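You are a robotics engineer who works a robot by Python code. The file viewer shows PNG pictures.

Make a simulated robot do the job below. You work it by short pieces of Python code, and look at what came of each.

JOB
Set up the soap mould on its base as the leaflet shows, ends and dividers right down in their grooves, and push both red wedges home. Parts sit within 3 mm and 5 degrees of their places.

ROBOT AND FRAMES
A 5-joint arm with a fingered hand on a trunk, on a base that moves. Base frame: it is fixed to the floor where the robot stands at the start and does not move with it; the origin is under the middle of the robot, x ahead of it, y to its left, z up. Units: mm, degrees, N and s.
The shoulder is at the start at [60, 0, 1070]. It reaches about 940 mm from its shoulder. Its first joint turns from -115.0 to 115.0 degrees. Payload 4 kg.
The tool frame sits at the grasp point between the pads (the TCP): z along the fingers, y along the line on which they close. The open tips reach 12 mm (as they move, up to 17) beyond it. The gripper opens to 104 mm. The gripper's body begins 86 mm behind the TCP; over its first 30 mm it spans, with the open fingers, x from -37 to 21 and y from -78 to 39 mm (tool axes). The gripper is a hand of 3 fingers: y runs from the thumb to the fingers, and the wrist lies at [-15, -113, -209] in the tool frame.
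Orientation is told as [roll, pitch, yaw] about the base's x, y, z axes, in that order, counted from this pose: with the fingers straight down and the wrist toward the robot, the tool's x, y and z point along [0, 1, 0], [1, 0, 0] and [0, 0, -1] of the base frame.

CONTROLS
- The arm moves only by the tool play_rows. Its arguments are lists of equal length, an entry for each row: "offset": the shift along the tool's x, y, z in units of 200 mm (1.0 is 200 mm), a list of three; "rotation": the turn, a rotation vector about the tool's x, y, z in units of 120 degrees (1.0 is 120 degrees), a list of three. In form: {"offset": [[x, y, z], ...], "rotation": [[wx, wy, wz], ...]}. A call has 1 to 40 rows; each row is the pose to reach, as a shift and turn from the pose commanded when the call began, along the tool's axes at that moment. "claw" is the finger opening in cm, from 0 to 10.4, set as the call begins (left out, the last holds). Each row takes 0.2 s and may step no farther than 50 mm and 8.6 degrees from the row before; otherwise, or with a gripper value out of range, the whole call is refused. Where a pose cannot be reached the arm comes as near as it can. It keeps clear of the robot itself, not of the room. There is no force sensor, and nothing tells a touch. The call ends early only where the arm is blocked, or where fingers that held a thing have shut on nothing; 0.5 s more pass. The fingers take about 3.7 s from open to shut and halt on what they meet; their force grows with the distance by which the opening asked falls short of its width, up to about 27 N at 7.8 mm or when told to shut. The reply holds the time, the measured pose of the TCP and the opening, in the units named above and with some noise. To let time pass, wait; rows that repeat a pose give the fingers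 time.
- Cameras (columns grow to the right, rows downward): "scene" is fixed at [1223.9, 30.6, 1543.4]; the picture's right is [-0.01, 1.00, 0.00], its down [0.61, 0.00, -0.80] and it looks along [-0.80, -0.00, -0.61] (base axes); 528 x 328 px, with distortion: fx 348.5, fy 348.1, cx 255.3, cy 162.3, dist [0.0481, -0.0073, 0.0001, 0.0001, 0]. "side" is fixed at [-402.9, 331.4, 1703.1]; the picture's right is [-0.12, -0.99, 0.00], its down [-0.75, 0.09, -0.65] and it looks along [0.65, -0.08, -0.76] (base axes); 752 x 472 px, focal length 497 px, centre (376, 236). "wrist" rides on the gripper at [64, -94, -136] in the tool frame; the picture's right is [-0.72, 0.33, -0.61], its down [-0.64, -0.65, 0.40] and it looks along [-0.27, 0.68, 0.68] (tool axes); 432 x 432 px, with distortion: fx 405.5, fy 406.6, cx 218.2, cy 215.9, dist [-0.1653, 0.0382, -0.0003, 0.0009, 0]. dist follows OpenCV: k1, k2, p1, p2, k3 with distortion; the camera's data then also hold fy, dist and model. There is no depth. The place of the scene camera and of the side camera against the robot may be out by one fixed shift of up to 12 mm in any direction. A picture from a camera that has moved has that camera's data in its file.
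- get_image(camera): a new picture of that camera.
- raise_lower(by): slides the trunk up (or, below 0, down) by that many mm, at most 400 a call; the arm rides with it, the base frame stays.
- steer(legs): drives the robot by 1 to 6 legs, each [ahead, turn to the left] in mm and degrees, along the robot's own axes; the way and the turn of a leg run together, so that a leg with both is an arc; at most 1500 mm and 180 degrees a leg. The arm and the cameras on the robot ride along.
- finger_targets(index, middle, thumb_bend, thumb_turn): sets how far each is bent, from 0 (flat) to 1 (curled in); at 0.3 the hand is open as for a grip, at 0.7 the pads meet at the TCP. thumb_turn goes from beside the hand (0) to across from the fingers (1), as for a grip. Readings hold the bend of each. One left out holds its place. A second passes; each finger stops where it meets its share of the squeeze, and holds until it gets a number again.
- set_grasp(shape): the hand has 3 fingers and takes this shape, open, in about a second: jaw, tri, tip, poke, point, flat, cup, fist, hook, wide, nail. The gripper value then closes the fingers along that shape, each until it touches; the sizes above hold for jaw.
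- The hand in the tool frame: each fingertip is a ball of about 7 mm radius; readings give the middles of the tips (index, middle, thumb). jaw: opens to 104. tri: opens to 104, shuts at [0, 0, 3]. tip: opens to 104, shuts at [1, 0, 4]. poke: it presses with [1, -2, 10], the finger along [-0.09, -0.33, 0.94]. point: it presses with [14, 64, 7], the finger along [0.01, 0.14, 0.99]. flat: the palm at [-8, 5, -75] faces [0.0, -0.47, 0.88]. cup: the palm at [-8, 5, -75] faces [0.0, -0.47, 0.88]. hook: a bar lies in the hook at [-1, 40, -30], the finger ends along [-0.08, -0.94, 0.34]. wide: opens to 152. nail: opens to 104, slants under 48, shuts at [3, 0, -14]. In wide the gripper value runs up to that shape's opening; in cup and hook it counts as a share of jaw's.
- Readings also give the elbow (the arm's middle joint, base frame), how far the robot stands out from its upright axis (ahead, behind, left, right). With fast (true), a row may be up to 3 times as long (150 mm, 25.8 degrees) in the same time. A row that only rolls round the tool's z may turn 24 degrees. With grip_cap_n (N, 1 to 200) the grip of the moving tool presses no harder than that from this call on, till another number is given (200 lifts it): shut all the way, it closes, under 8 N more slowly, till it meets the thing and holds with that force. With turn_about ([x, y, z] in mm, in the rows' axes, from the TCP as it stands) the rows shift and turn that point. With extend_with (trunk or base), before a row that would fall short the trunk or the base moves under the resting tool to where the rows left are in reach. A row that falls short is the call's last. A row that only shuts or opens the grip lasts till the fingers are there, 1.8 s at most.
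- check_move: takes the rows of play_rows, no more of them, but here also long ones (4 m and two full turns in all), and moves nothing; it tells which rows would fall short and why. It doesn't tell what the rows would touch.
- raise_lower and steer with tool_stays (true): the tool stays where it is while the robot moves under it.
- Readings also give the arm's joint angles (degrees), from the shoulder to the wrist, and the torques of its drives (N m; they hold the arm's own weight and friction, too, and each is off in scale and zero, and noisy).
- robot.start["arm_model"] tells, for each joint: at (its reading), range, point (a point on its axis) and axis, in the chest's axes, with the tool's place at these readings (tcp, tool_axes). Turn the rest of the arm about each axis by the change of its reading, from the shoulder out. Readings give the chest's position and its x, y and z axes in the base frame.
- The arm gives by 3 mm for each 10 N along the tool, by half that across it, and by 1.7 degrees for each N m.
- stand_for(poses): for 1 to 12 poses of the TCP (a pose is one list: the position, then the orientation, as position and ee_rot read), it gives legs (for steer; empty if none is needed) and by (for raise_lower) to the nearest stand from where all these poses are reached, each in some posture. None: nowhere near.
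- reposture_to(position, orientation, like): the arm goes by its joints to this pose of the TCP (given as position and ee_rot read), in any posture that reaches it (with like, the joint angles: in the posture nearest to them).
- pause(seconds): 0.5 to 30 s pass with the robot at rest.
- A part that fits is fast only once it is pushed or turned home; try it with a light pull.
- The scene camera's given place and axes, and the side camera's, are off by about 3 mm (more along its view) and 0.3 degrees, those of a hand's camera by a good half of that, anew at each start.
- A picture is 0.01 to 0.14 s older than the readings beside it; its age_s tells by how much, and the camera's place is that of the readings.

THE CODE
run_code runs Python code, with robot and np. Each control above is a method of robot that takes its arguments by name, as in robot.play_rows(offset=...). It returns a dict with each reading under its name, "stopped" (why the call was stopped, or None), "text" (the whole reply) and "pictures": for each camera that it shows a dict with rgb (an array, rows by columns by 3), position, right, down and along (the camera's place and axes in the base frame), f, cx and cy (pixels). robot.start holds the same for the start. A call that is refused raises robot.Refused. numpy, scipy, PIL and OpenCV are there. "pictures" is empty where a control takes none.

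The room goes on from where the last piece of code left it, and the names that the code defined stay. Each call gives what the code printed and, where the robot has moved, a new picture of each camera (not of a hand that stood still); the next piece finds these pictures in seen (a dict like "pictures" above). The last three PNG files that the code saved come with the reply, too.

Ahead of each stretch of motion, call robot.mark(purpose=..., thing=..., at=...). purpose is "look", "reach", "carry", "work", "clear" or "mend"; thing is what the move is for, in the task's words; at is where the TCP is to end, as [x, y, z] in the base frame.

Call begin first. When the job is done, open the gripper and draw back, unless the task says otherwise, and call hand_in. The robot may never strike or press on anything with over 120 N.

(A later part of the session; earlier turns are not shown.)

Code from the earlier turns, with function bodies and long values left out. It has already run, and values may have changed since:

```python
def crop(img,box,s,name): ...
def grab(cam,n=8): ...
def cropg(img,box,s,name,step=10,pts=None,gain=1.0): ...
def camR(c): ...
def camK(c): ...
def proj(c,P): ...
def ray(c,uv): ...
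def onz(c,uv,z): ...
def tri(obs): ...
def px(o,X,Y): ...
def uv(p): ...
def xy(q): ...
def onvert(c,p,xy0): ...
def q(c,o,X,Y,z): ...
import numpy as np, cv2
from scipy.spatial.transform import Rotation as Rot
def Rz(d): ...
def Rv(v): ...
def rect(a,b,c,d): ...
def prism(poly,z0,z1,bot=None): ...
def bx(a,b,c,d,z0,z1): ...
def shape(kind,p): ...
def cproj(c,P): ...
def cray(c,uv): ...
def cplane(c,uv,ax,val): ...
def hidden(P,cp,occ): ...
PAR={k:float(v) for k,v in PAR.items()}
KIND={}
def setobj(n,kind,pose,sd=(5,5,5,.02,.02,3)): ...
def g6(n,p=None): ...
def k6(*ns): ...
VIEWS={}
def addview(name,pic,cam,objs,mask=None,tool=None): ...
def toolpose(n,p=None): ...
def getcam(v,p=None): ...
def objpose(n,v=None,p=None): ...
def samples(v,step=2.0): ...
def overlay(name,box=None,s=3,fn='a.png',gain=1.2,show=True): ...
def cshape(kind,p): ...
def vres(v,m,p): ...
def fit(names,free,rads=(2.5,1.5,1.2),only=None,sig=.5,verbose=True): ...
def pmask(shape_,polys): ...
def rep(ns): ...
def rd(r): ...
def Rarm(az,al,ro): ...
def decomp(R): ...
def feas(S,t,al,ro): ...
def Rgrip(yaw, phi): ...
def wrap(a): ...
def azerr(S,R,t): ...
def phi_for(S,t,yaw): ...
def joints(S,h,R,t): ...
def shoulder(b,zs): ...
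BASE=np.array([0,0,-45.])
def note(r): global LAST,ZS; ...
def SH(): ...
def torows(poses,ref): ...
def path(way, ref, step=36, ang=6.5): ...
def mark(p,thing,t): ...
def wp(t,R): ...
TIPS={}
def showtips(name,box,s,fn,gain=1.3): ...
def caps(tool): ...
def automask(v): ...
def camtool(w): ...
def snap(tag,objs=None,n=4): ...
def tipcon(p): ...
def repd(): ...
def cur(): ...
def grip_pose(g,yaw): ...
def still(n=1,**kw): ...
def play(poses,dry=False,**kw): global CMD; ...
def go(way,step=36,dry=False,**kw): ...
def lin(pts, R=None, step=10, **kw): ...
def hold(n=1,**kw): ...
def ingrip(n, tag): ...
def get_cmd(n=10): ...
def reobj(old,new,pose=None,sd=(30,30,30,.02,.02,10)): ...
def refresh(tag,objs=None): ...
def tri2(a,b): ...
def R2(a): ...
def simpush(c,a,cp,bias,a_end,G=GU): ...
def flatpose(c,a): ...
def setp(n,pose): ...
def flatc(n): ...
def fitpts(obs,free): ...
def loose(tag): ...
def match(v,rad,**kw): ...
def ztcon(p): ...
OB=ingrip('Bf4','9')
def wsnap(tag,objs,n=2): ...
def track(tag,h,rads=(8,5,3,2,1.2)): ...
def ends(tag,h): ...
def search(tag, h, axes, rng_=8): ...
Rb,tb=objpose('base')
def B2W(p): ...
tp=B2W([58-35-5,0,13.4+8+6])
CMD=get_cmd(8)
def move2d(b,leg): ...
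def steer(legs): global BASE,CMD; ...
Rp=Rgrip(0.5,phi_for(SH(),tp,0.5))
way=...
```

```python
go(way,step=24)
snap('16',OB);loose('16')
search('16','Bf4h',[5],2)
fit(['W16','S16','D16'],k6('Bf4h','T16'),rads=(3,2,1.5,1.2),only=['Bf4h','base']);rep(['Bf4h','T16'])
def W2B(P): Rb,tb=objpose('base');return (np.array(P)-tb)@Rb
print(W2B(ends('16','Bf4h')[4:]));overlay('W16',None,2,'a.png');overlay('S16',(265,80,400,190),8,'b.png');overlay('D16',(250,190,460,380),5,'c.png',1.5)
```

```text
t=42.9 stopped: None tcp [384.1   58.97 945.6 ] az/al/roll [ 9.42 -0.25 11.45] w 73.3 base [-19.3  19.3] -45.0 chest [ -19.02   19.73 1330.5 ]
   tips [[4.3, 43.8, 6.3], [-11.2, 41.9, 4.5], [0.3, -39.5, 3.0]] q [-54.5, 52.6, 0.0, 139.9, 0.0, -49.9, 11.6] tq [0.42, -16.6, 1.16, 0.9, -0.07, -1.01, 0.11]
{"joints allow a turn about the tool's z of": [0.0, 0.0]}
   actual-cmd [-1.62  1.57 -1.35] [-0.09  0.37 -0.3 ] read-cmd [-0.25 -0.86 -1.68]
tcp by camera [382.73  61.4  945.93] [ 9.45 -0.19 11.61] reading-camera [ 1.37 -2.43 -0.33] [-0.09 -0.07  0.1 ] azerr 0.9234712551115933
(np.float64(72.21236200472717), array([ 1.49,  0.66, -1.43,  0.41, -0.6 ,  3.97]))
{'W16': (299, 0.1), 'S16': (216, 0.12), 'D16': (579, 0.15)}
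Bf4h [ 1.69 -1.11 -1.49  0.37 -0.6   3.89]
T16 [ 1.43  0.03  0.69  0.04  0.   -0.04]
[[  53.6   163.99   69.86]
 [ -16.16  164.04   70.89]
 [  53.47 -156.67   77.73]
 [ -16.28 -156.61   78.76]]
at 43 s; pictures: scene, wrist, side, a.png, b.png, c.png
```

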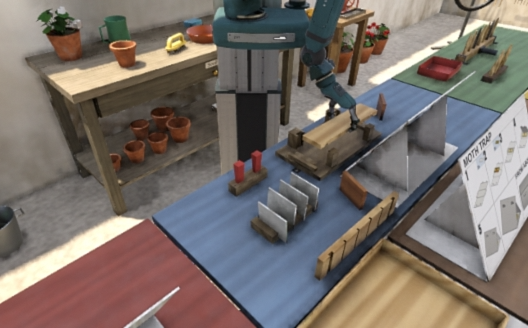

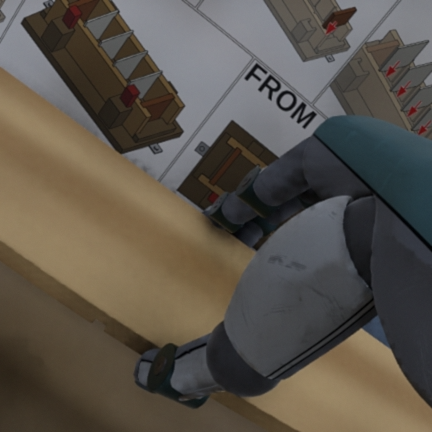

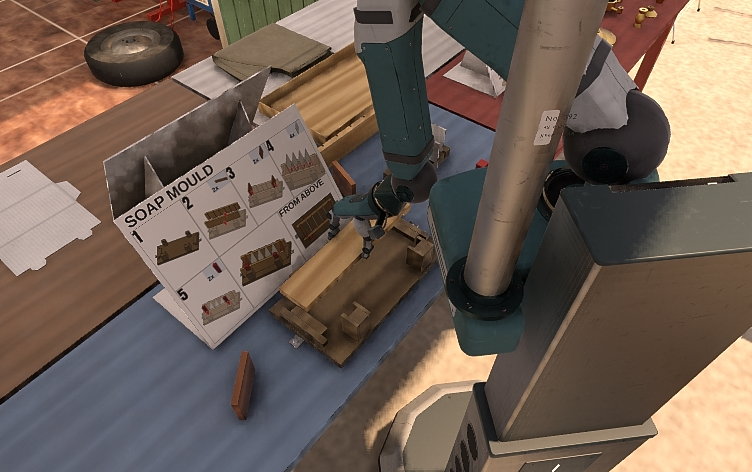

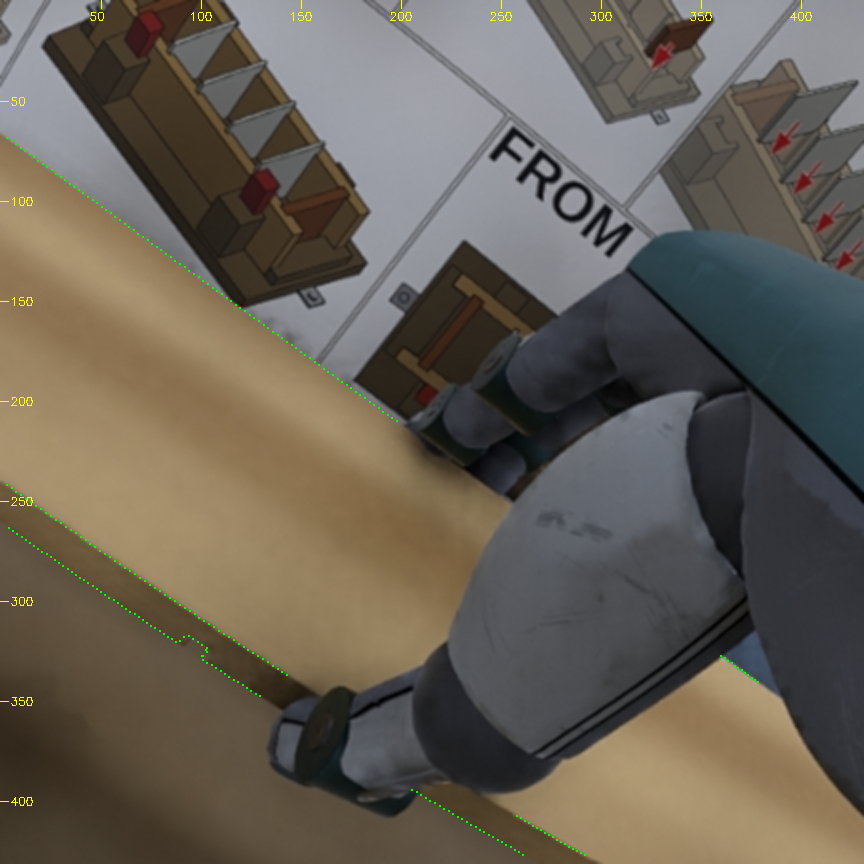

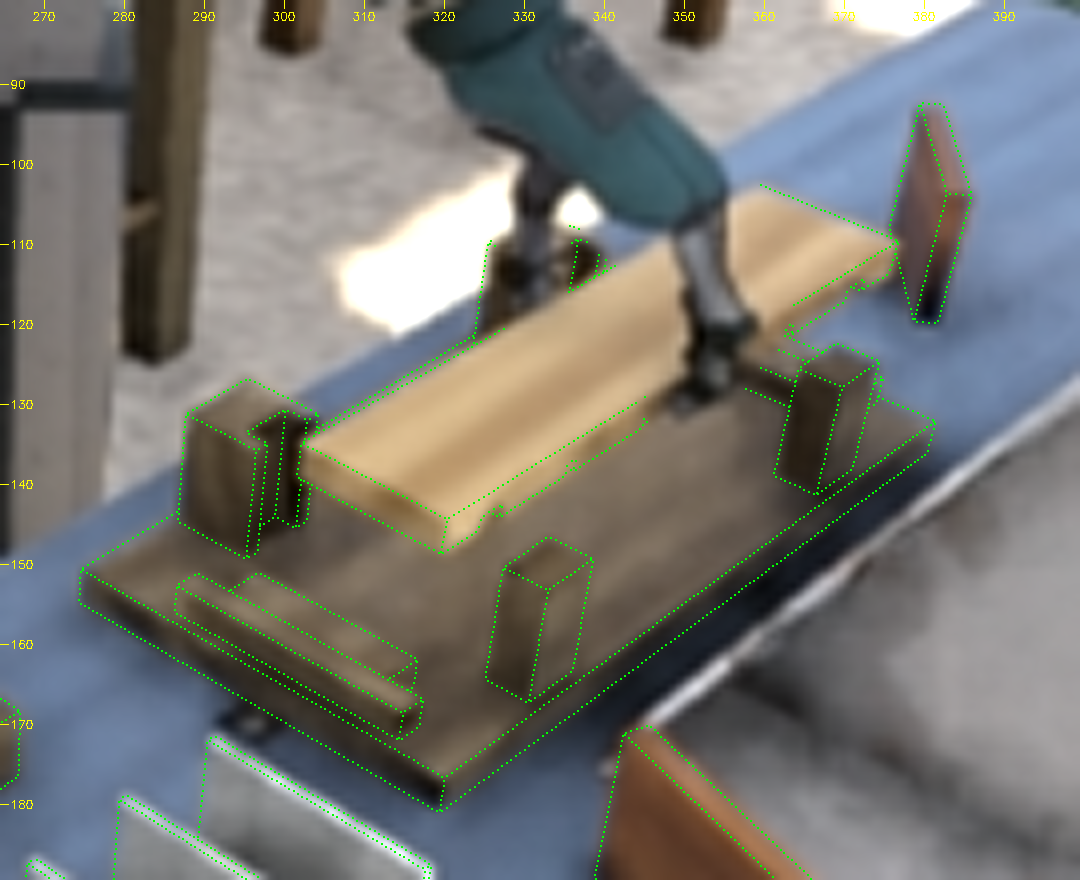

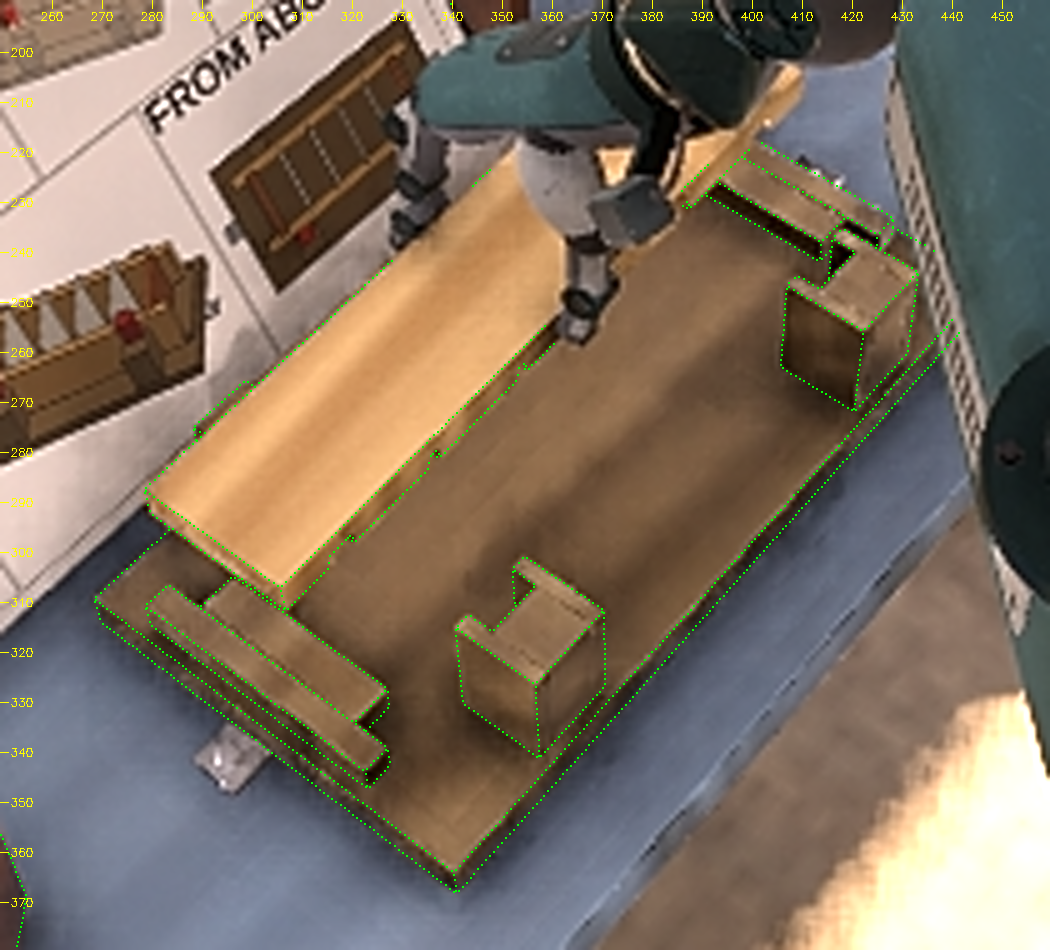

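```python
lin([CMD[1]+[.5,-3,-14],CMD[1]+[1,-3,-53]],step=12)
snap('17',OB);loose('17')
fit(['W17','S17','D17'],k6('Bf4h','T17'),rads=(4,3,2,1.5,1.2),only=['Bf4h','base']);rep(['Bf4h','T17'])
print(W2B(ends('17','Bf4h')[4:]));overlay('W17',None,2,'a.png');overlay('S17',(280,100,390,185),10,'b.png');overlay('D17',(260,260,360,350),10,'c.png',1.5)
```

```text
t=44.6 stopped: None tcp [385.59  57.91 892.9 ] az/al/roll [ 9.21 -0.63 11.18] w 73.3 base [-19.3  19.3] -45.0 chest [ -19.02   19.59 1330.5 ]
   tips [[4.3, 43.8, 6.3], [-11.2, 41.9, 4.5], [0.3, -39.5, 3.0]] q [-54.2, 63.4, 0.0, 133.8, 0.0, -54.8, 11.2] tq [0.98, -17.65, 1.12, 1.75, -0.04, -1.0, 0.14]
{"joints allow a turn about the tool's z of": [0.0, 0.0]}
   actual-cmd [-0.73  2.11 -1.88] [-0.28 -0.12 -0.26] read-cmd [ 0.24  1.08 -1.38]
tcp by camera [384.62  58.94 892.4 ] [ 9.14 -0.65 11.17] reading-camera [ 0.96 -1.03  0.5 ] [0.   0.02 0.06] azerr 0.8077259665122938
{'W17': (431, 0.08), 'S17': (197, 0.13), 'D17': (541, 0.17)}
Bf4h [ 1.11  0.15 -1.18  0.42 -0.74  3.72]
T17 [ 1.05  1.82  0.94  0.04 -0.02 -0.02]
[[  54.94  162.05   17.36]
 [ -14.82  162.09   17.94]
 [  54.8  -158.61   25.34]
 [ -14.96 -158.56   25.92]]
at 45 s; pictures: scene, wrist, side, a.png, b.png, c.png
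```

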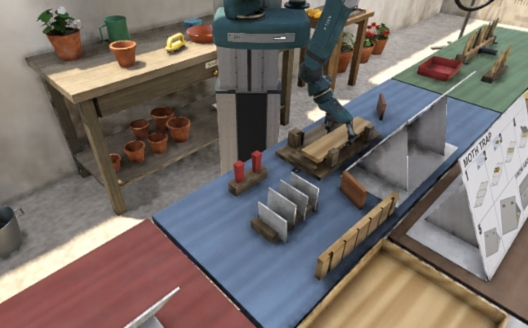

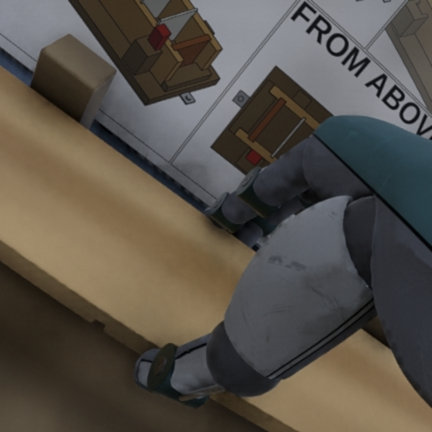

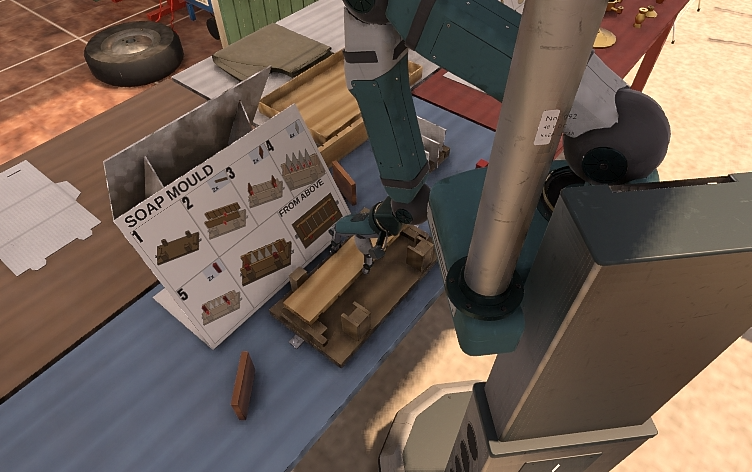

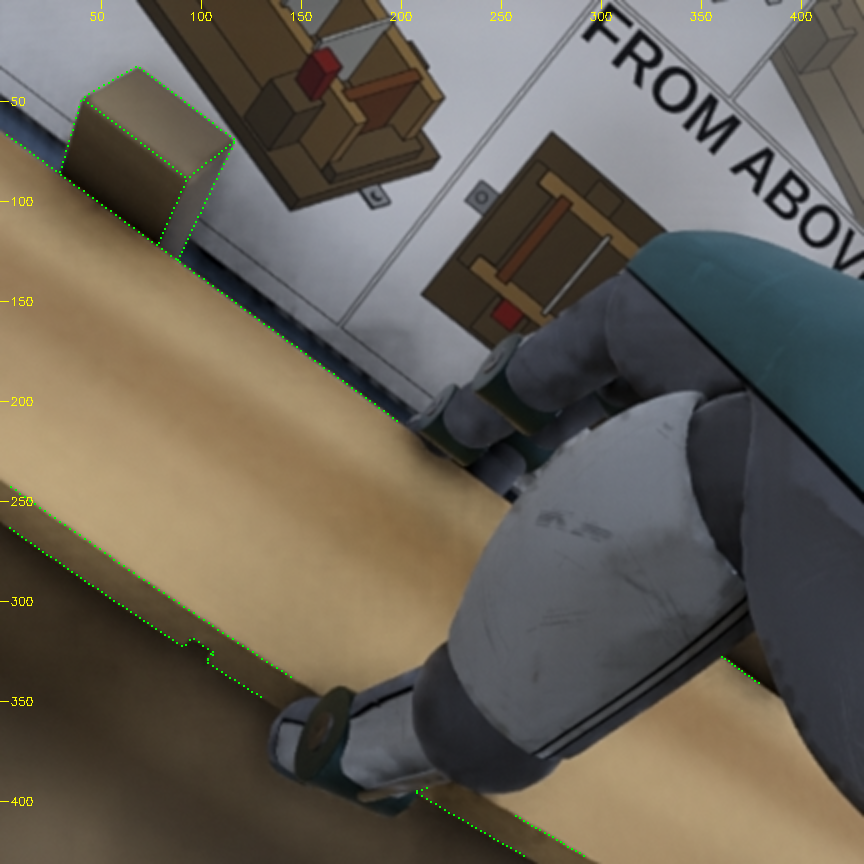

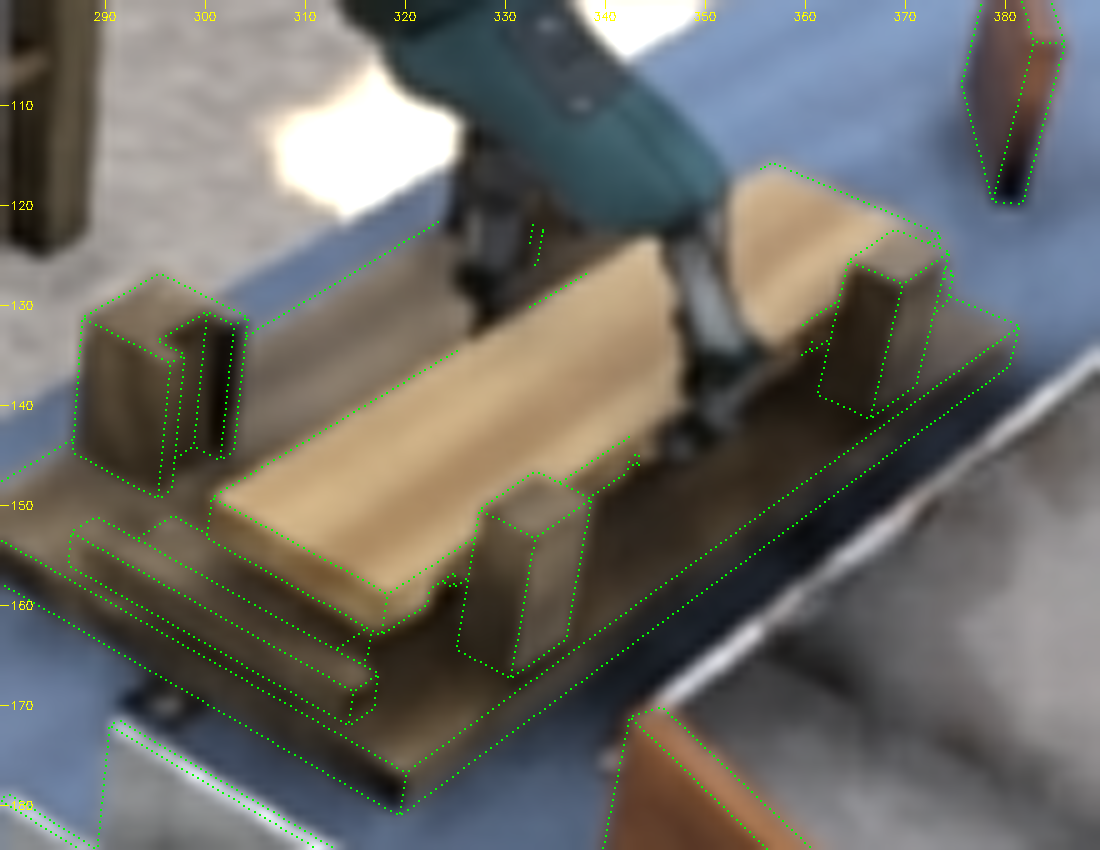

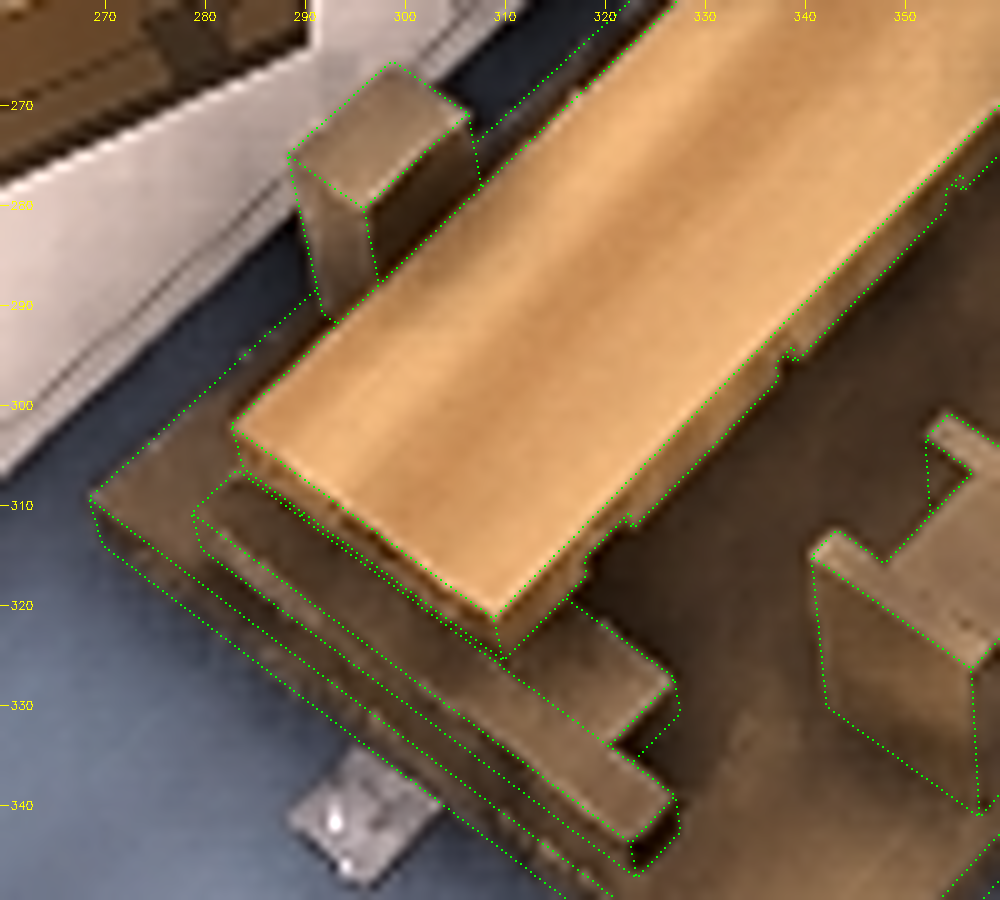

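```python
BASE=np.array([-19.0,19.6,-45.])
lin([CMD[1]+[1,-1.9,-3],CMD[1]+[2,-1.9,-8.5]],step=4)
hold(claw=8.4)
snap('18',OB);loose('18')
fit(['W18','S18','D18'],k6('Bf4h','T18'),rads=(6,4,3,2,1.5,1.2),only=['Bf4h','base']);rep(['Bf4h','T18'])
print(W2B(ends('18','Bf4h')[4:]));overlay('W18',None,2,'a.png');overlay('S18',(280,100,390,185),10,'b.png');overlay('D18',(260,260,360,350),10,'c.png',1.5)
R,t=toolpose('T18');print(W2B(TIPS['T18']@R.T+t))
```

```text
t=45.5 stopped: None tcp [387.21  55.44 886.3 ] az/al/roll [ 8.77 -0.5  10.88] w 73.4 base [-19.3  19.3] -45.0 chest [ -19.16   19.59 1330.6 ]
   tips [[4.3, 43.8, 6.3], [-11.2, 41.9, 4.5], [0.3, -39.5, 3.0]] q [-54.0, 64.7, 0.0, 132.5, 0.0, -54.9, 10.9] tq [0.73, -16.47, 1.32, 1.03, 0.02, -0.97, 0.15]
{"joints allow a turn about the tool's z of": [0.0, 0.0]}
   actual-cmd [-1.79  2.39 -0.24] [-0.51 -0.1  -0.34] read-cmd [-0.14  0.5   0.52]
t=46.9 stopped: None tcp [387.57  55.65 886.  ] az/al/roll [ 8.81 -0.8  10.81] w 81.8 base [-19.3  19.3] -45.0 chest [ -19.02   19.59 1330.5 ]
   tips [[4.8, 45.2, 6.7], [-10.5, 46.8, 4.2], [0.1, -43.6, 2.2]] q [-54.0, 64.8, 0.0, 132.5, 0.0, -54.9, 11.0] tq [0.71, -16.8, 1.15, 1.51, -0.01, -0.71, 0.14]
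{"joints allow a turn about the tool's z of": [0.0, 0.0]}
   actual-cmd [-1.45  2.51 -0.56] [-0.49 -0.09 -0.34] read-cmd [0.22 0.71 0.22]
tcp by camera [385.9   57.44 885.22] [ 8.8  -0.59 10.84] reading-camera [ 1.66 -1.79  0.78] [ 0.01 -0.21  0.04] azerr 0.5582164948585273
{'W18': (444, 0.14), 'S18': (183, 0.13), 'D18': (538, 0.16)}
Bf4h [ 0.53 -0.09 -0.82  0.35  0.01  2.01]
T18 [ 2.02  1.99  0.86  0.04  0.01 -0.03]
[[  57.02  161.13   14.89]
 [ -12.74  161.2    14.63]
 [  56.69 -159.63   14.4 ]
 [ -13.07 -159.55   14.14]]
[[ 66.75   5.44  22.16]
 [ 68.45 -10.03  22.88]
 [-22.02  -0.31  25.96]]
at 47 s; pictures: scene, wrist, side, a.png, b.png, c.png
```

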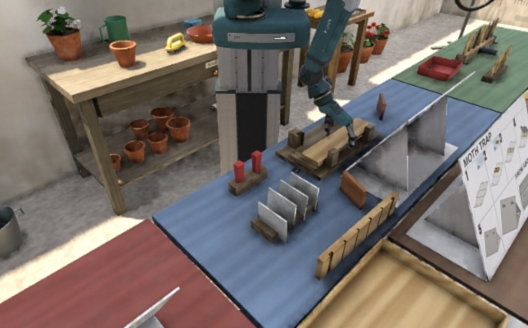

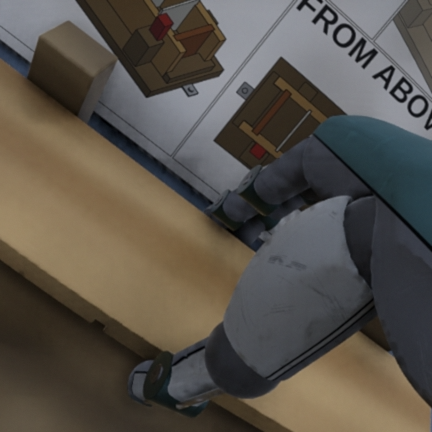

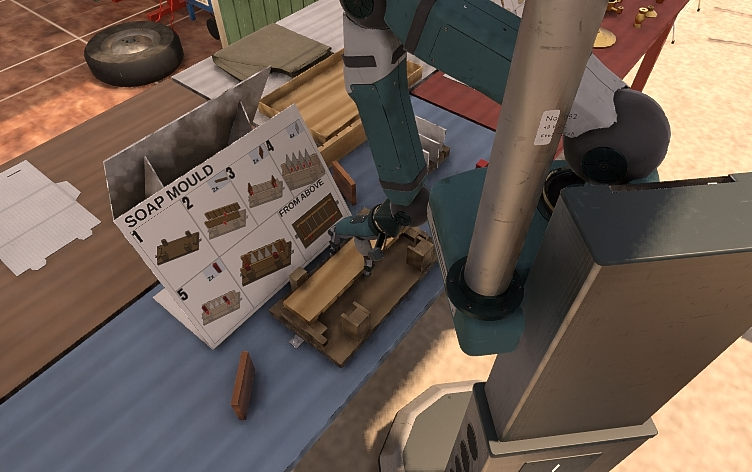

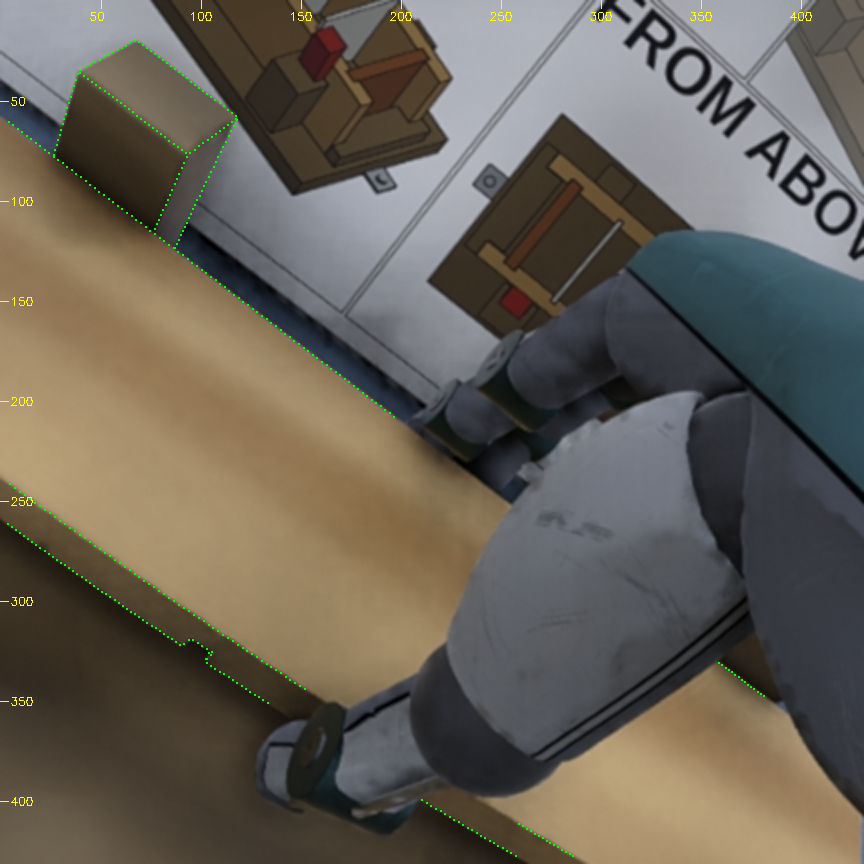

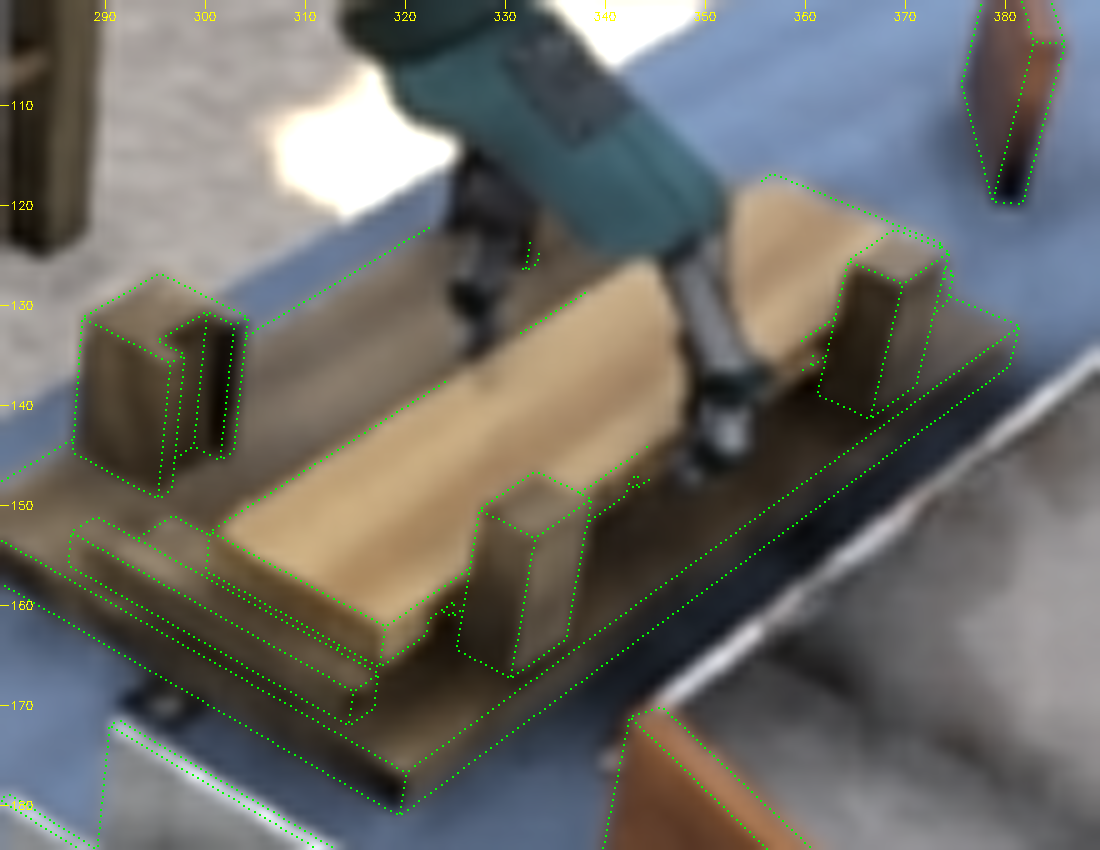

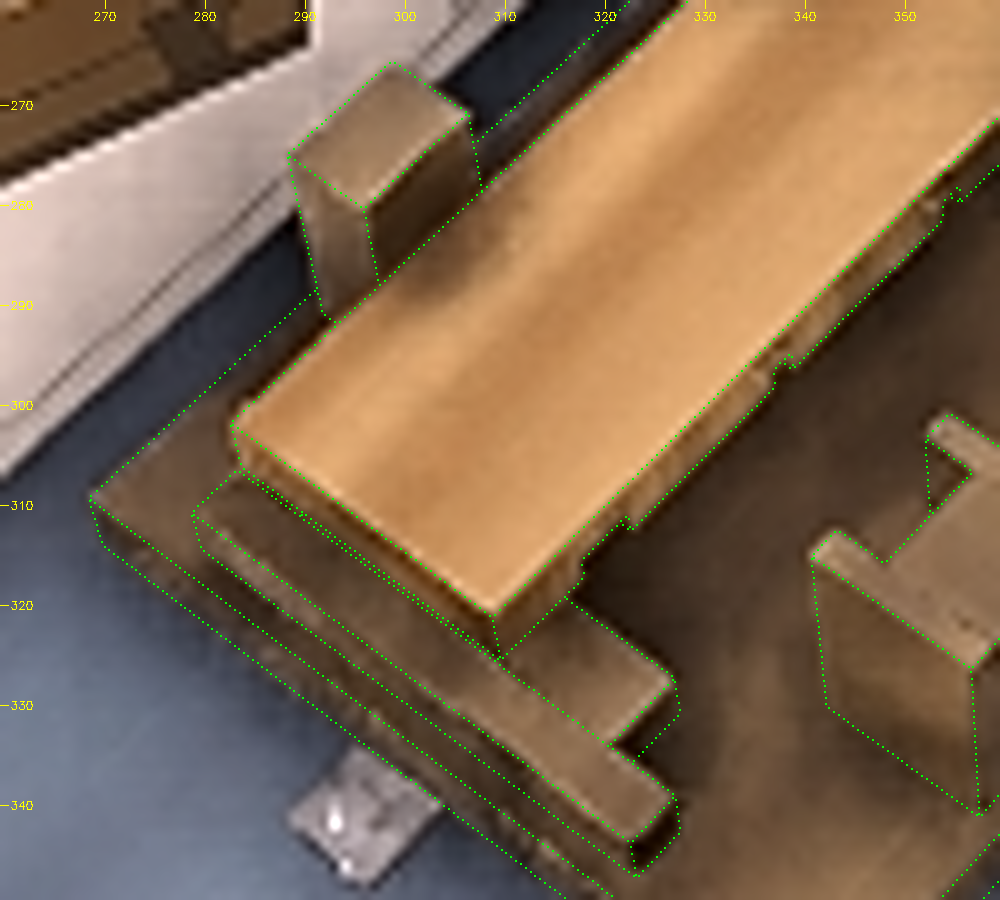

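```python
TH=np.array([0,-43.8,2.7]);th0=CMD[1]+CMD[0]@TH;thb=np.array([-22,-.3,25.5]);ro=decomp(CMD[0])[2]
def thumb_wp(x,z,al,y=-.3):
    p=th0+Rb@(np.array([x,y,z])-thb);t=CMD[1]
    for i in range(4): t=p-feas(SH(),t,al,ro)@TH
    return (t,al,ro)
def Cth(th):
    a=np.radians(th);l=(17-16*np.sin(a))/np.cos(a);N=np.array([41,14.3])+(70-l)*np.array([-np.cos(a),np.sin(a)])
    return N-8*np.array([.87,.5])+2*np.array([np.cos(a),-np.sin(a)])
W=[thumb_wp(-23,18,-3),thumb_wp(-22.5,10.5,-5),thumb_wp(*Cth(0),-5),thumb_wp(*Cth(3),-5,-1.2)]+[thumb_wp(*Cth(a),-5,-1.2) for a in range(8,41,4)]
mark('work','side of the mould',W[-1][0])
play([(feas(SH(),*w_),w_[0]) for w_ in W])
def tipped(th,y=.5):
    a=np.radians(th);l=(17-16*np.sin(a))/np.cos(a);p=np.array([41,14.3])-l*np.array([-np.cos(a),np.sin(a)])+8*np.array([np.sin(a),np.cos(a)])
    return [*B2W([p[0],y,p[1]]),0,90-th,180+PAR['base.c']]
reobj('Bf4','Bt',tipped(39),(10,10,10,3,10,3))
snap('19');loose('19')
overlay('W19',None,2,'a.png');overlay('S19',(280,100,390,185),10,'b.png');overlay('D19',(260,260,360,350),10,'c.png',1.5)
```

```text
t=50.7 stopped: None tcp [396.97  51.19 911.5 ] az/al/roll [ 7.98 -5.   11.37] w 88.5 base [-19.3  19.3] -45.0 chest [ -19.09   19.52 1330.5 ]
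   tips [[5.8, 47.3, 6.2], [-10.8, 49.0, 3.8], [-0.8, -50.1, 3.0]] q [-53.1, 61.6, 0.0, 135.6, 0.0, -59.3, 11.5] tq [0.25, -15.61, 1.08, 0.84, -0.03, -0.78, 0.21]
{"joints allow a turn about the tool's z of": [0.0, 0.0]}
   actual-cmd [-2.74  0.16  1.39] [-0.11  0.04 -0.01] read-cmd [-0.69 -1.47 -0.48]
tcp by camera [394.92  52.83 913.37] [ 7.99 -4.94 11.5 ] reading-camera [ 2.05 -1.63 -1.87] [-0.08 -0.07  0.09] azerr 0.34579738322617004
at 51 s; pictures: scene, wrist, side, a.png, b.png, c.png
```

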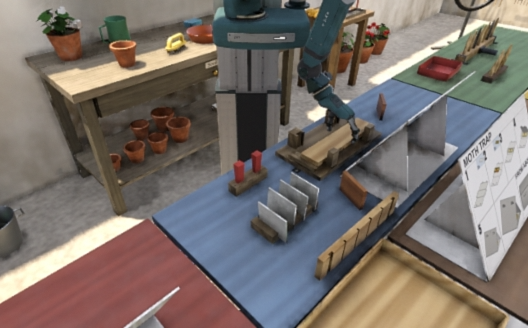

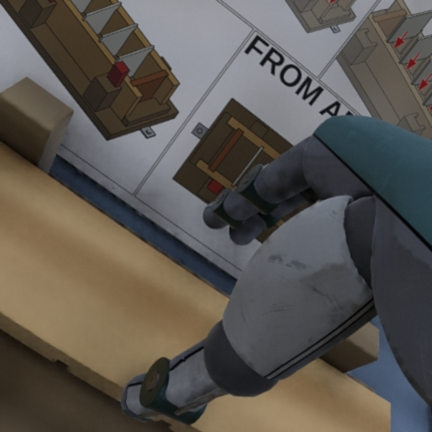

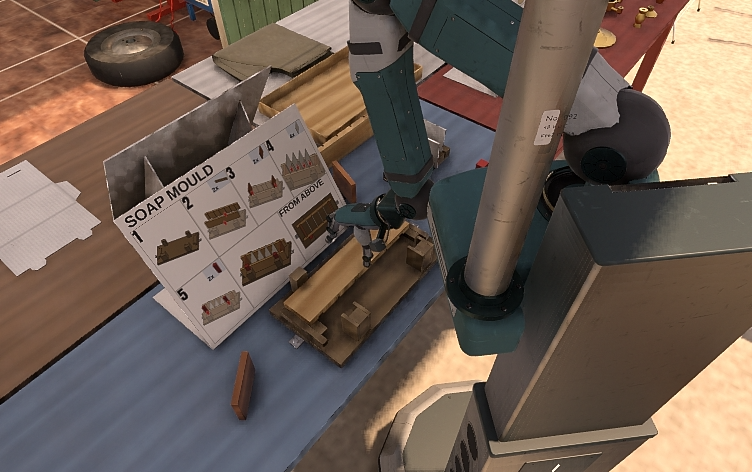

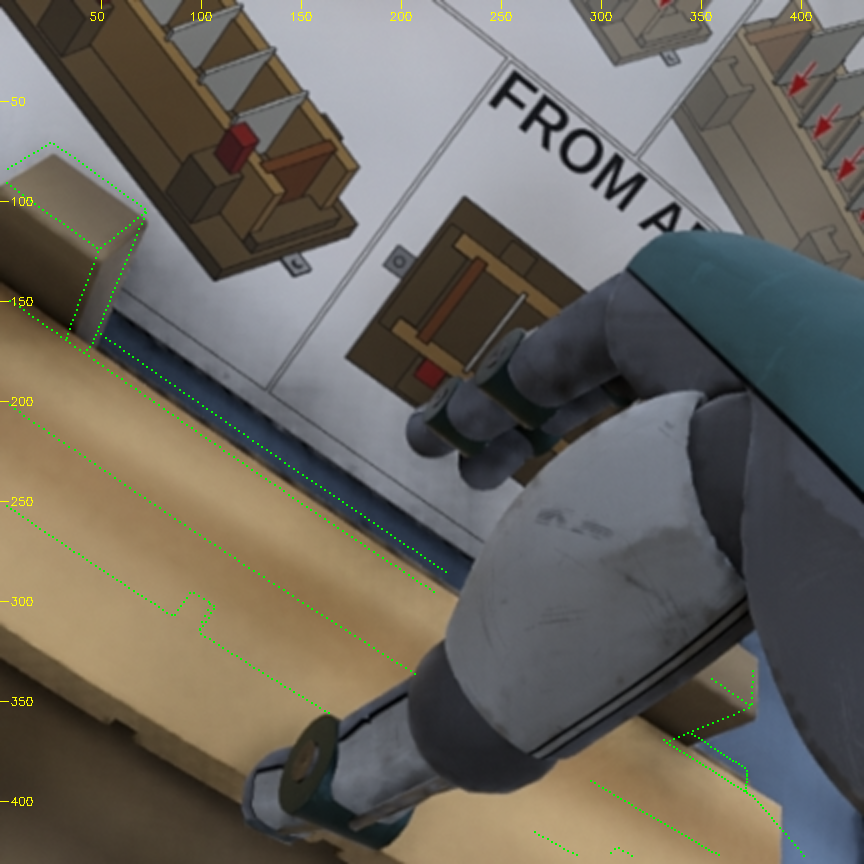

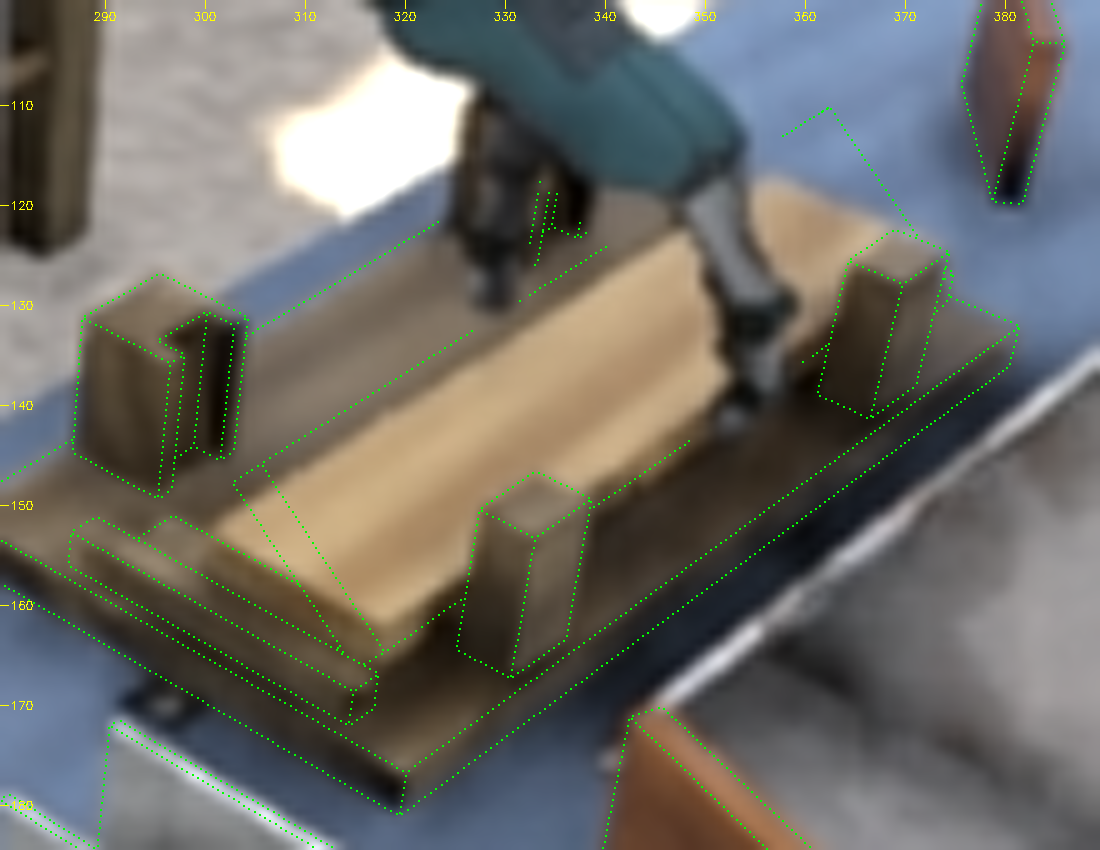

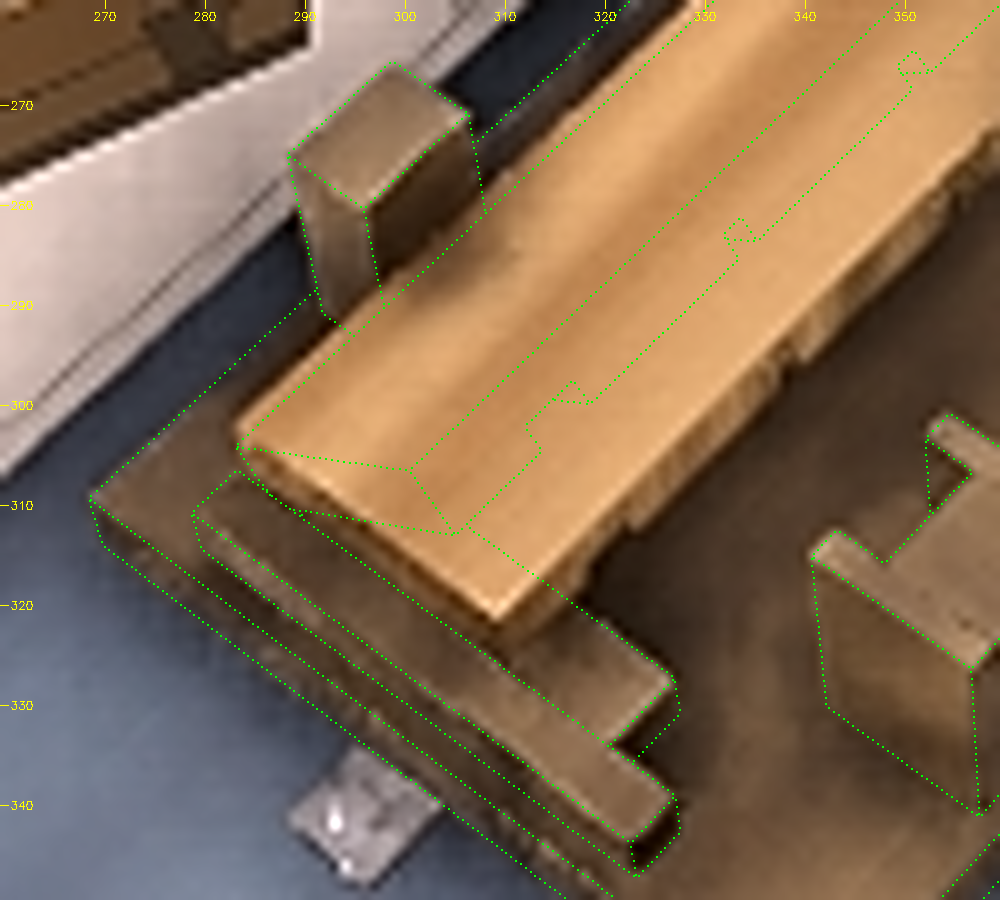

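```python
setp('Bt',tipped(0));fit(['W19'],k6('T19'),rads=(8,5,3),only=['base']);fit(['W19','S19','D19'],k6('Bt','T19'),rads=(5,3,2,1.5,1.2),only=['Bt','base']);rep(['Bt','T19'])
print(W2B(ends('19','Bt')[4:]))
TH=np.array([-.3,-49.8,2.7]);R,t=toolpose('T19');thb=W2B(t+R@TH);th0=CMD[1]+CMD[0]@TH;print(thb,W2B(th0))
def Cth(th):
    a=np.radians(th);l=(17-16*np.sin(a))/np.cos(a);N=np.array([41,14.3])+(70-l)*np.array([-np.cos(a),np.sin(a)])
    return N-8*np.array([.87,.5])+3.5*np.array([np.cos(a),-np.sin(a)])
y0=thb[1]
W=[thumb_wp(-22,42,-5,y0),thumb_wp(-25,30,-5,y0),thumb_wp(-25,18,-5,y0),thumb_wp(-23,10.5,-5,y0),thumb_wp(*Cth(0),-5,y0),thumb_wp(*Cth(3),-5,y0)]+[thumb_wp(*Cth(a),-5,y0) for a in range(8,29,4)]
play([(feas(SH(),*w_),w_[0]) for w_ in W])
setp('Bt',tipped(26));snap('20');loose('20')
overlay('W20',None,2,'a.png');overlay('S20',(280,100,390,185),10,'b.png');overlay('D20',(260,260,360,350),10,'c.png',1.5)
```

```text
{'W19': (158, 0.44)}
{'W19': (525, 0.18), 'S19': (196, 0.15), 'D19': (605, 0.15)}
Bt [422.33  60.04 880.59  -0.1   90.23 179.67]
T19 [ 2.61  2.4   0.3   0.02 -0.03 -0.03]
[[  56.1   160.75   14.97]
 [ -13.66  160.79   14.69]
 [  55.92 -160.01   14.62]
 [ -13.84 -159.97   14.33]]
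[-18.24  -3.63  49.3 ] [-18.1   -6.21  47.6 ]
t=53.6 stopped: None tcp [399.59  52.68 898.2 ] az/al/roll [ 7.98 -5.   11.37] w 89.0 base [-19.3  19.3] -45.0 chest [ -19.45   19.59 1330.5 ]
   tips [[5.8, 47.7, 5.9], [-10.8, 49.0, 3.8], [-0.3, -51.4, 3.0]] q [-53.1, 64.4, 0.0, 133.4, 0.0, -59.7, 11.5] tq [1.13, -18.43, 1.22, -0.16, -0.06, -1.52, 0.1]
{"joints allow a turn about the tool's z of": [0.0, 0.0]}
   actual-cmd [-1.63  1.39 -0.82] [-0.16  0.03  0.02] read-cmd [-1.13  0.09 -0.95]
tcp by camera [399.08  53.98 898.33] [ 7.9  -4.95 11.43] reading-camera [ 0.5  -1.3  -0.13] [-0.04 -0.06  0.13] azerr 0.6293452784423721
at 54 s; pictures: scene, wrist, side, a.png, b.png, c.png
```

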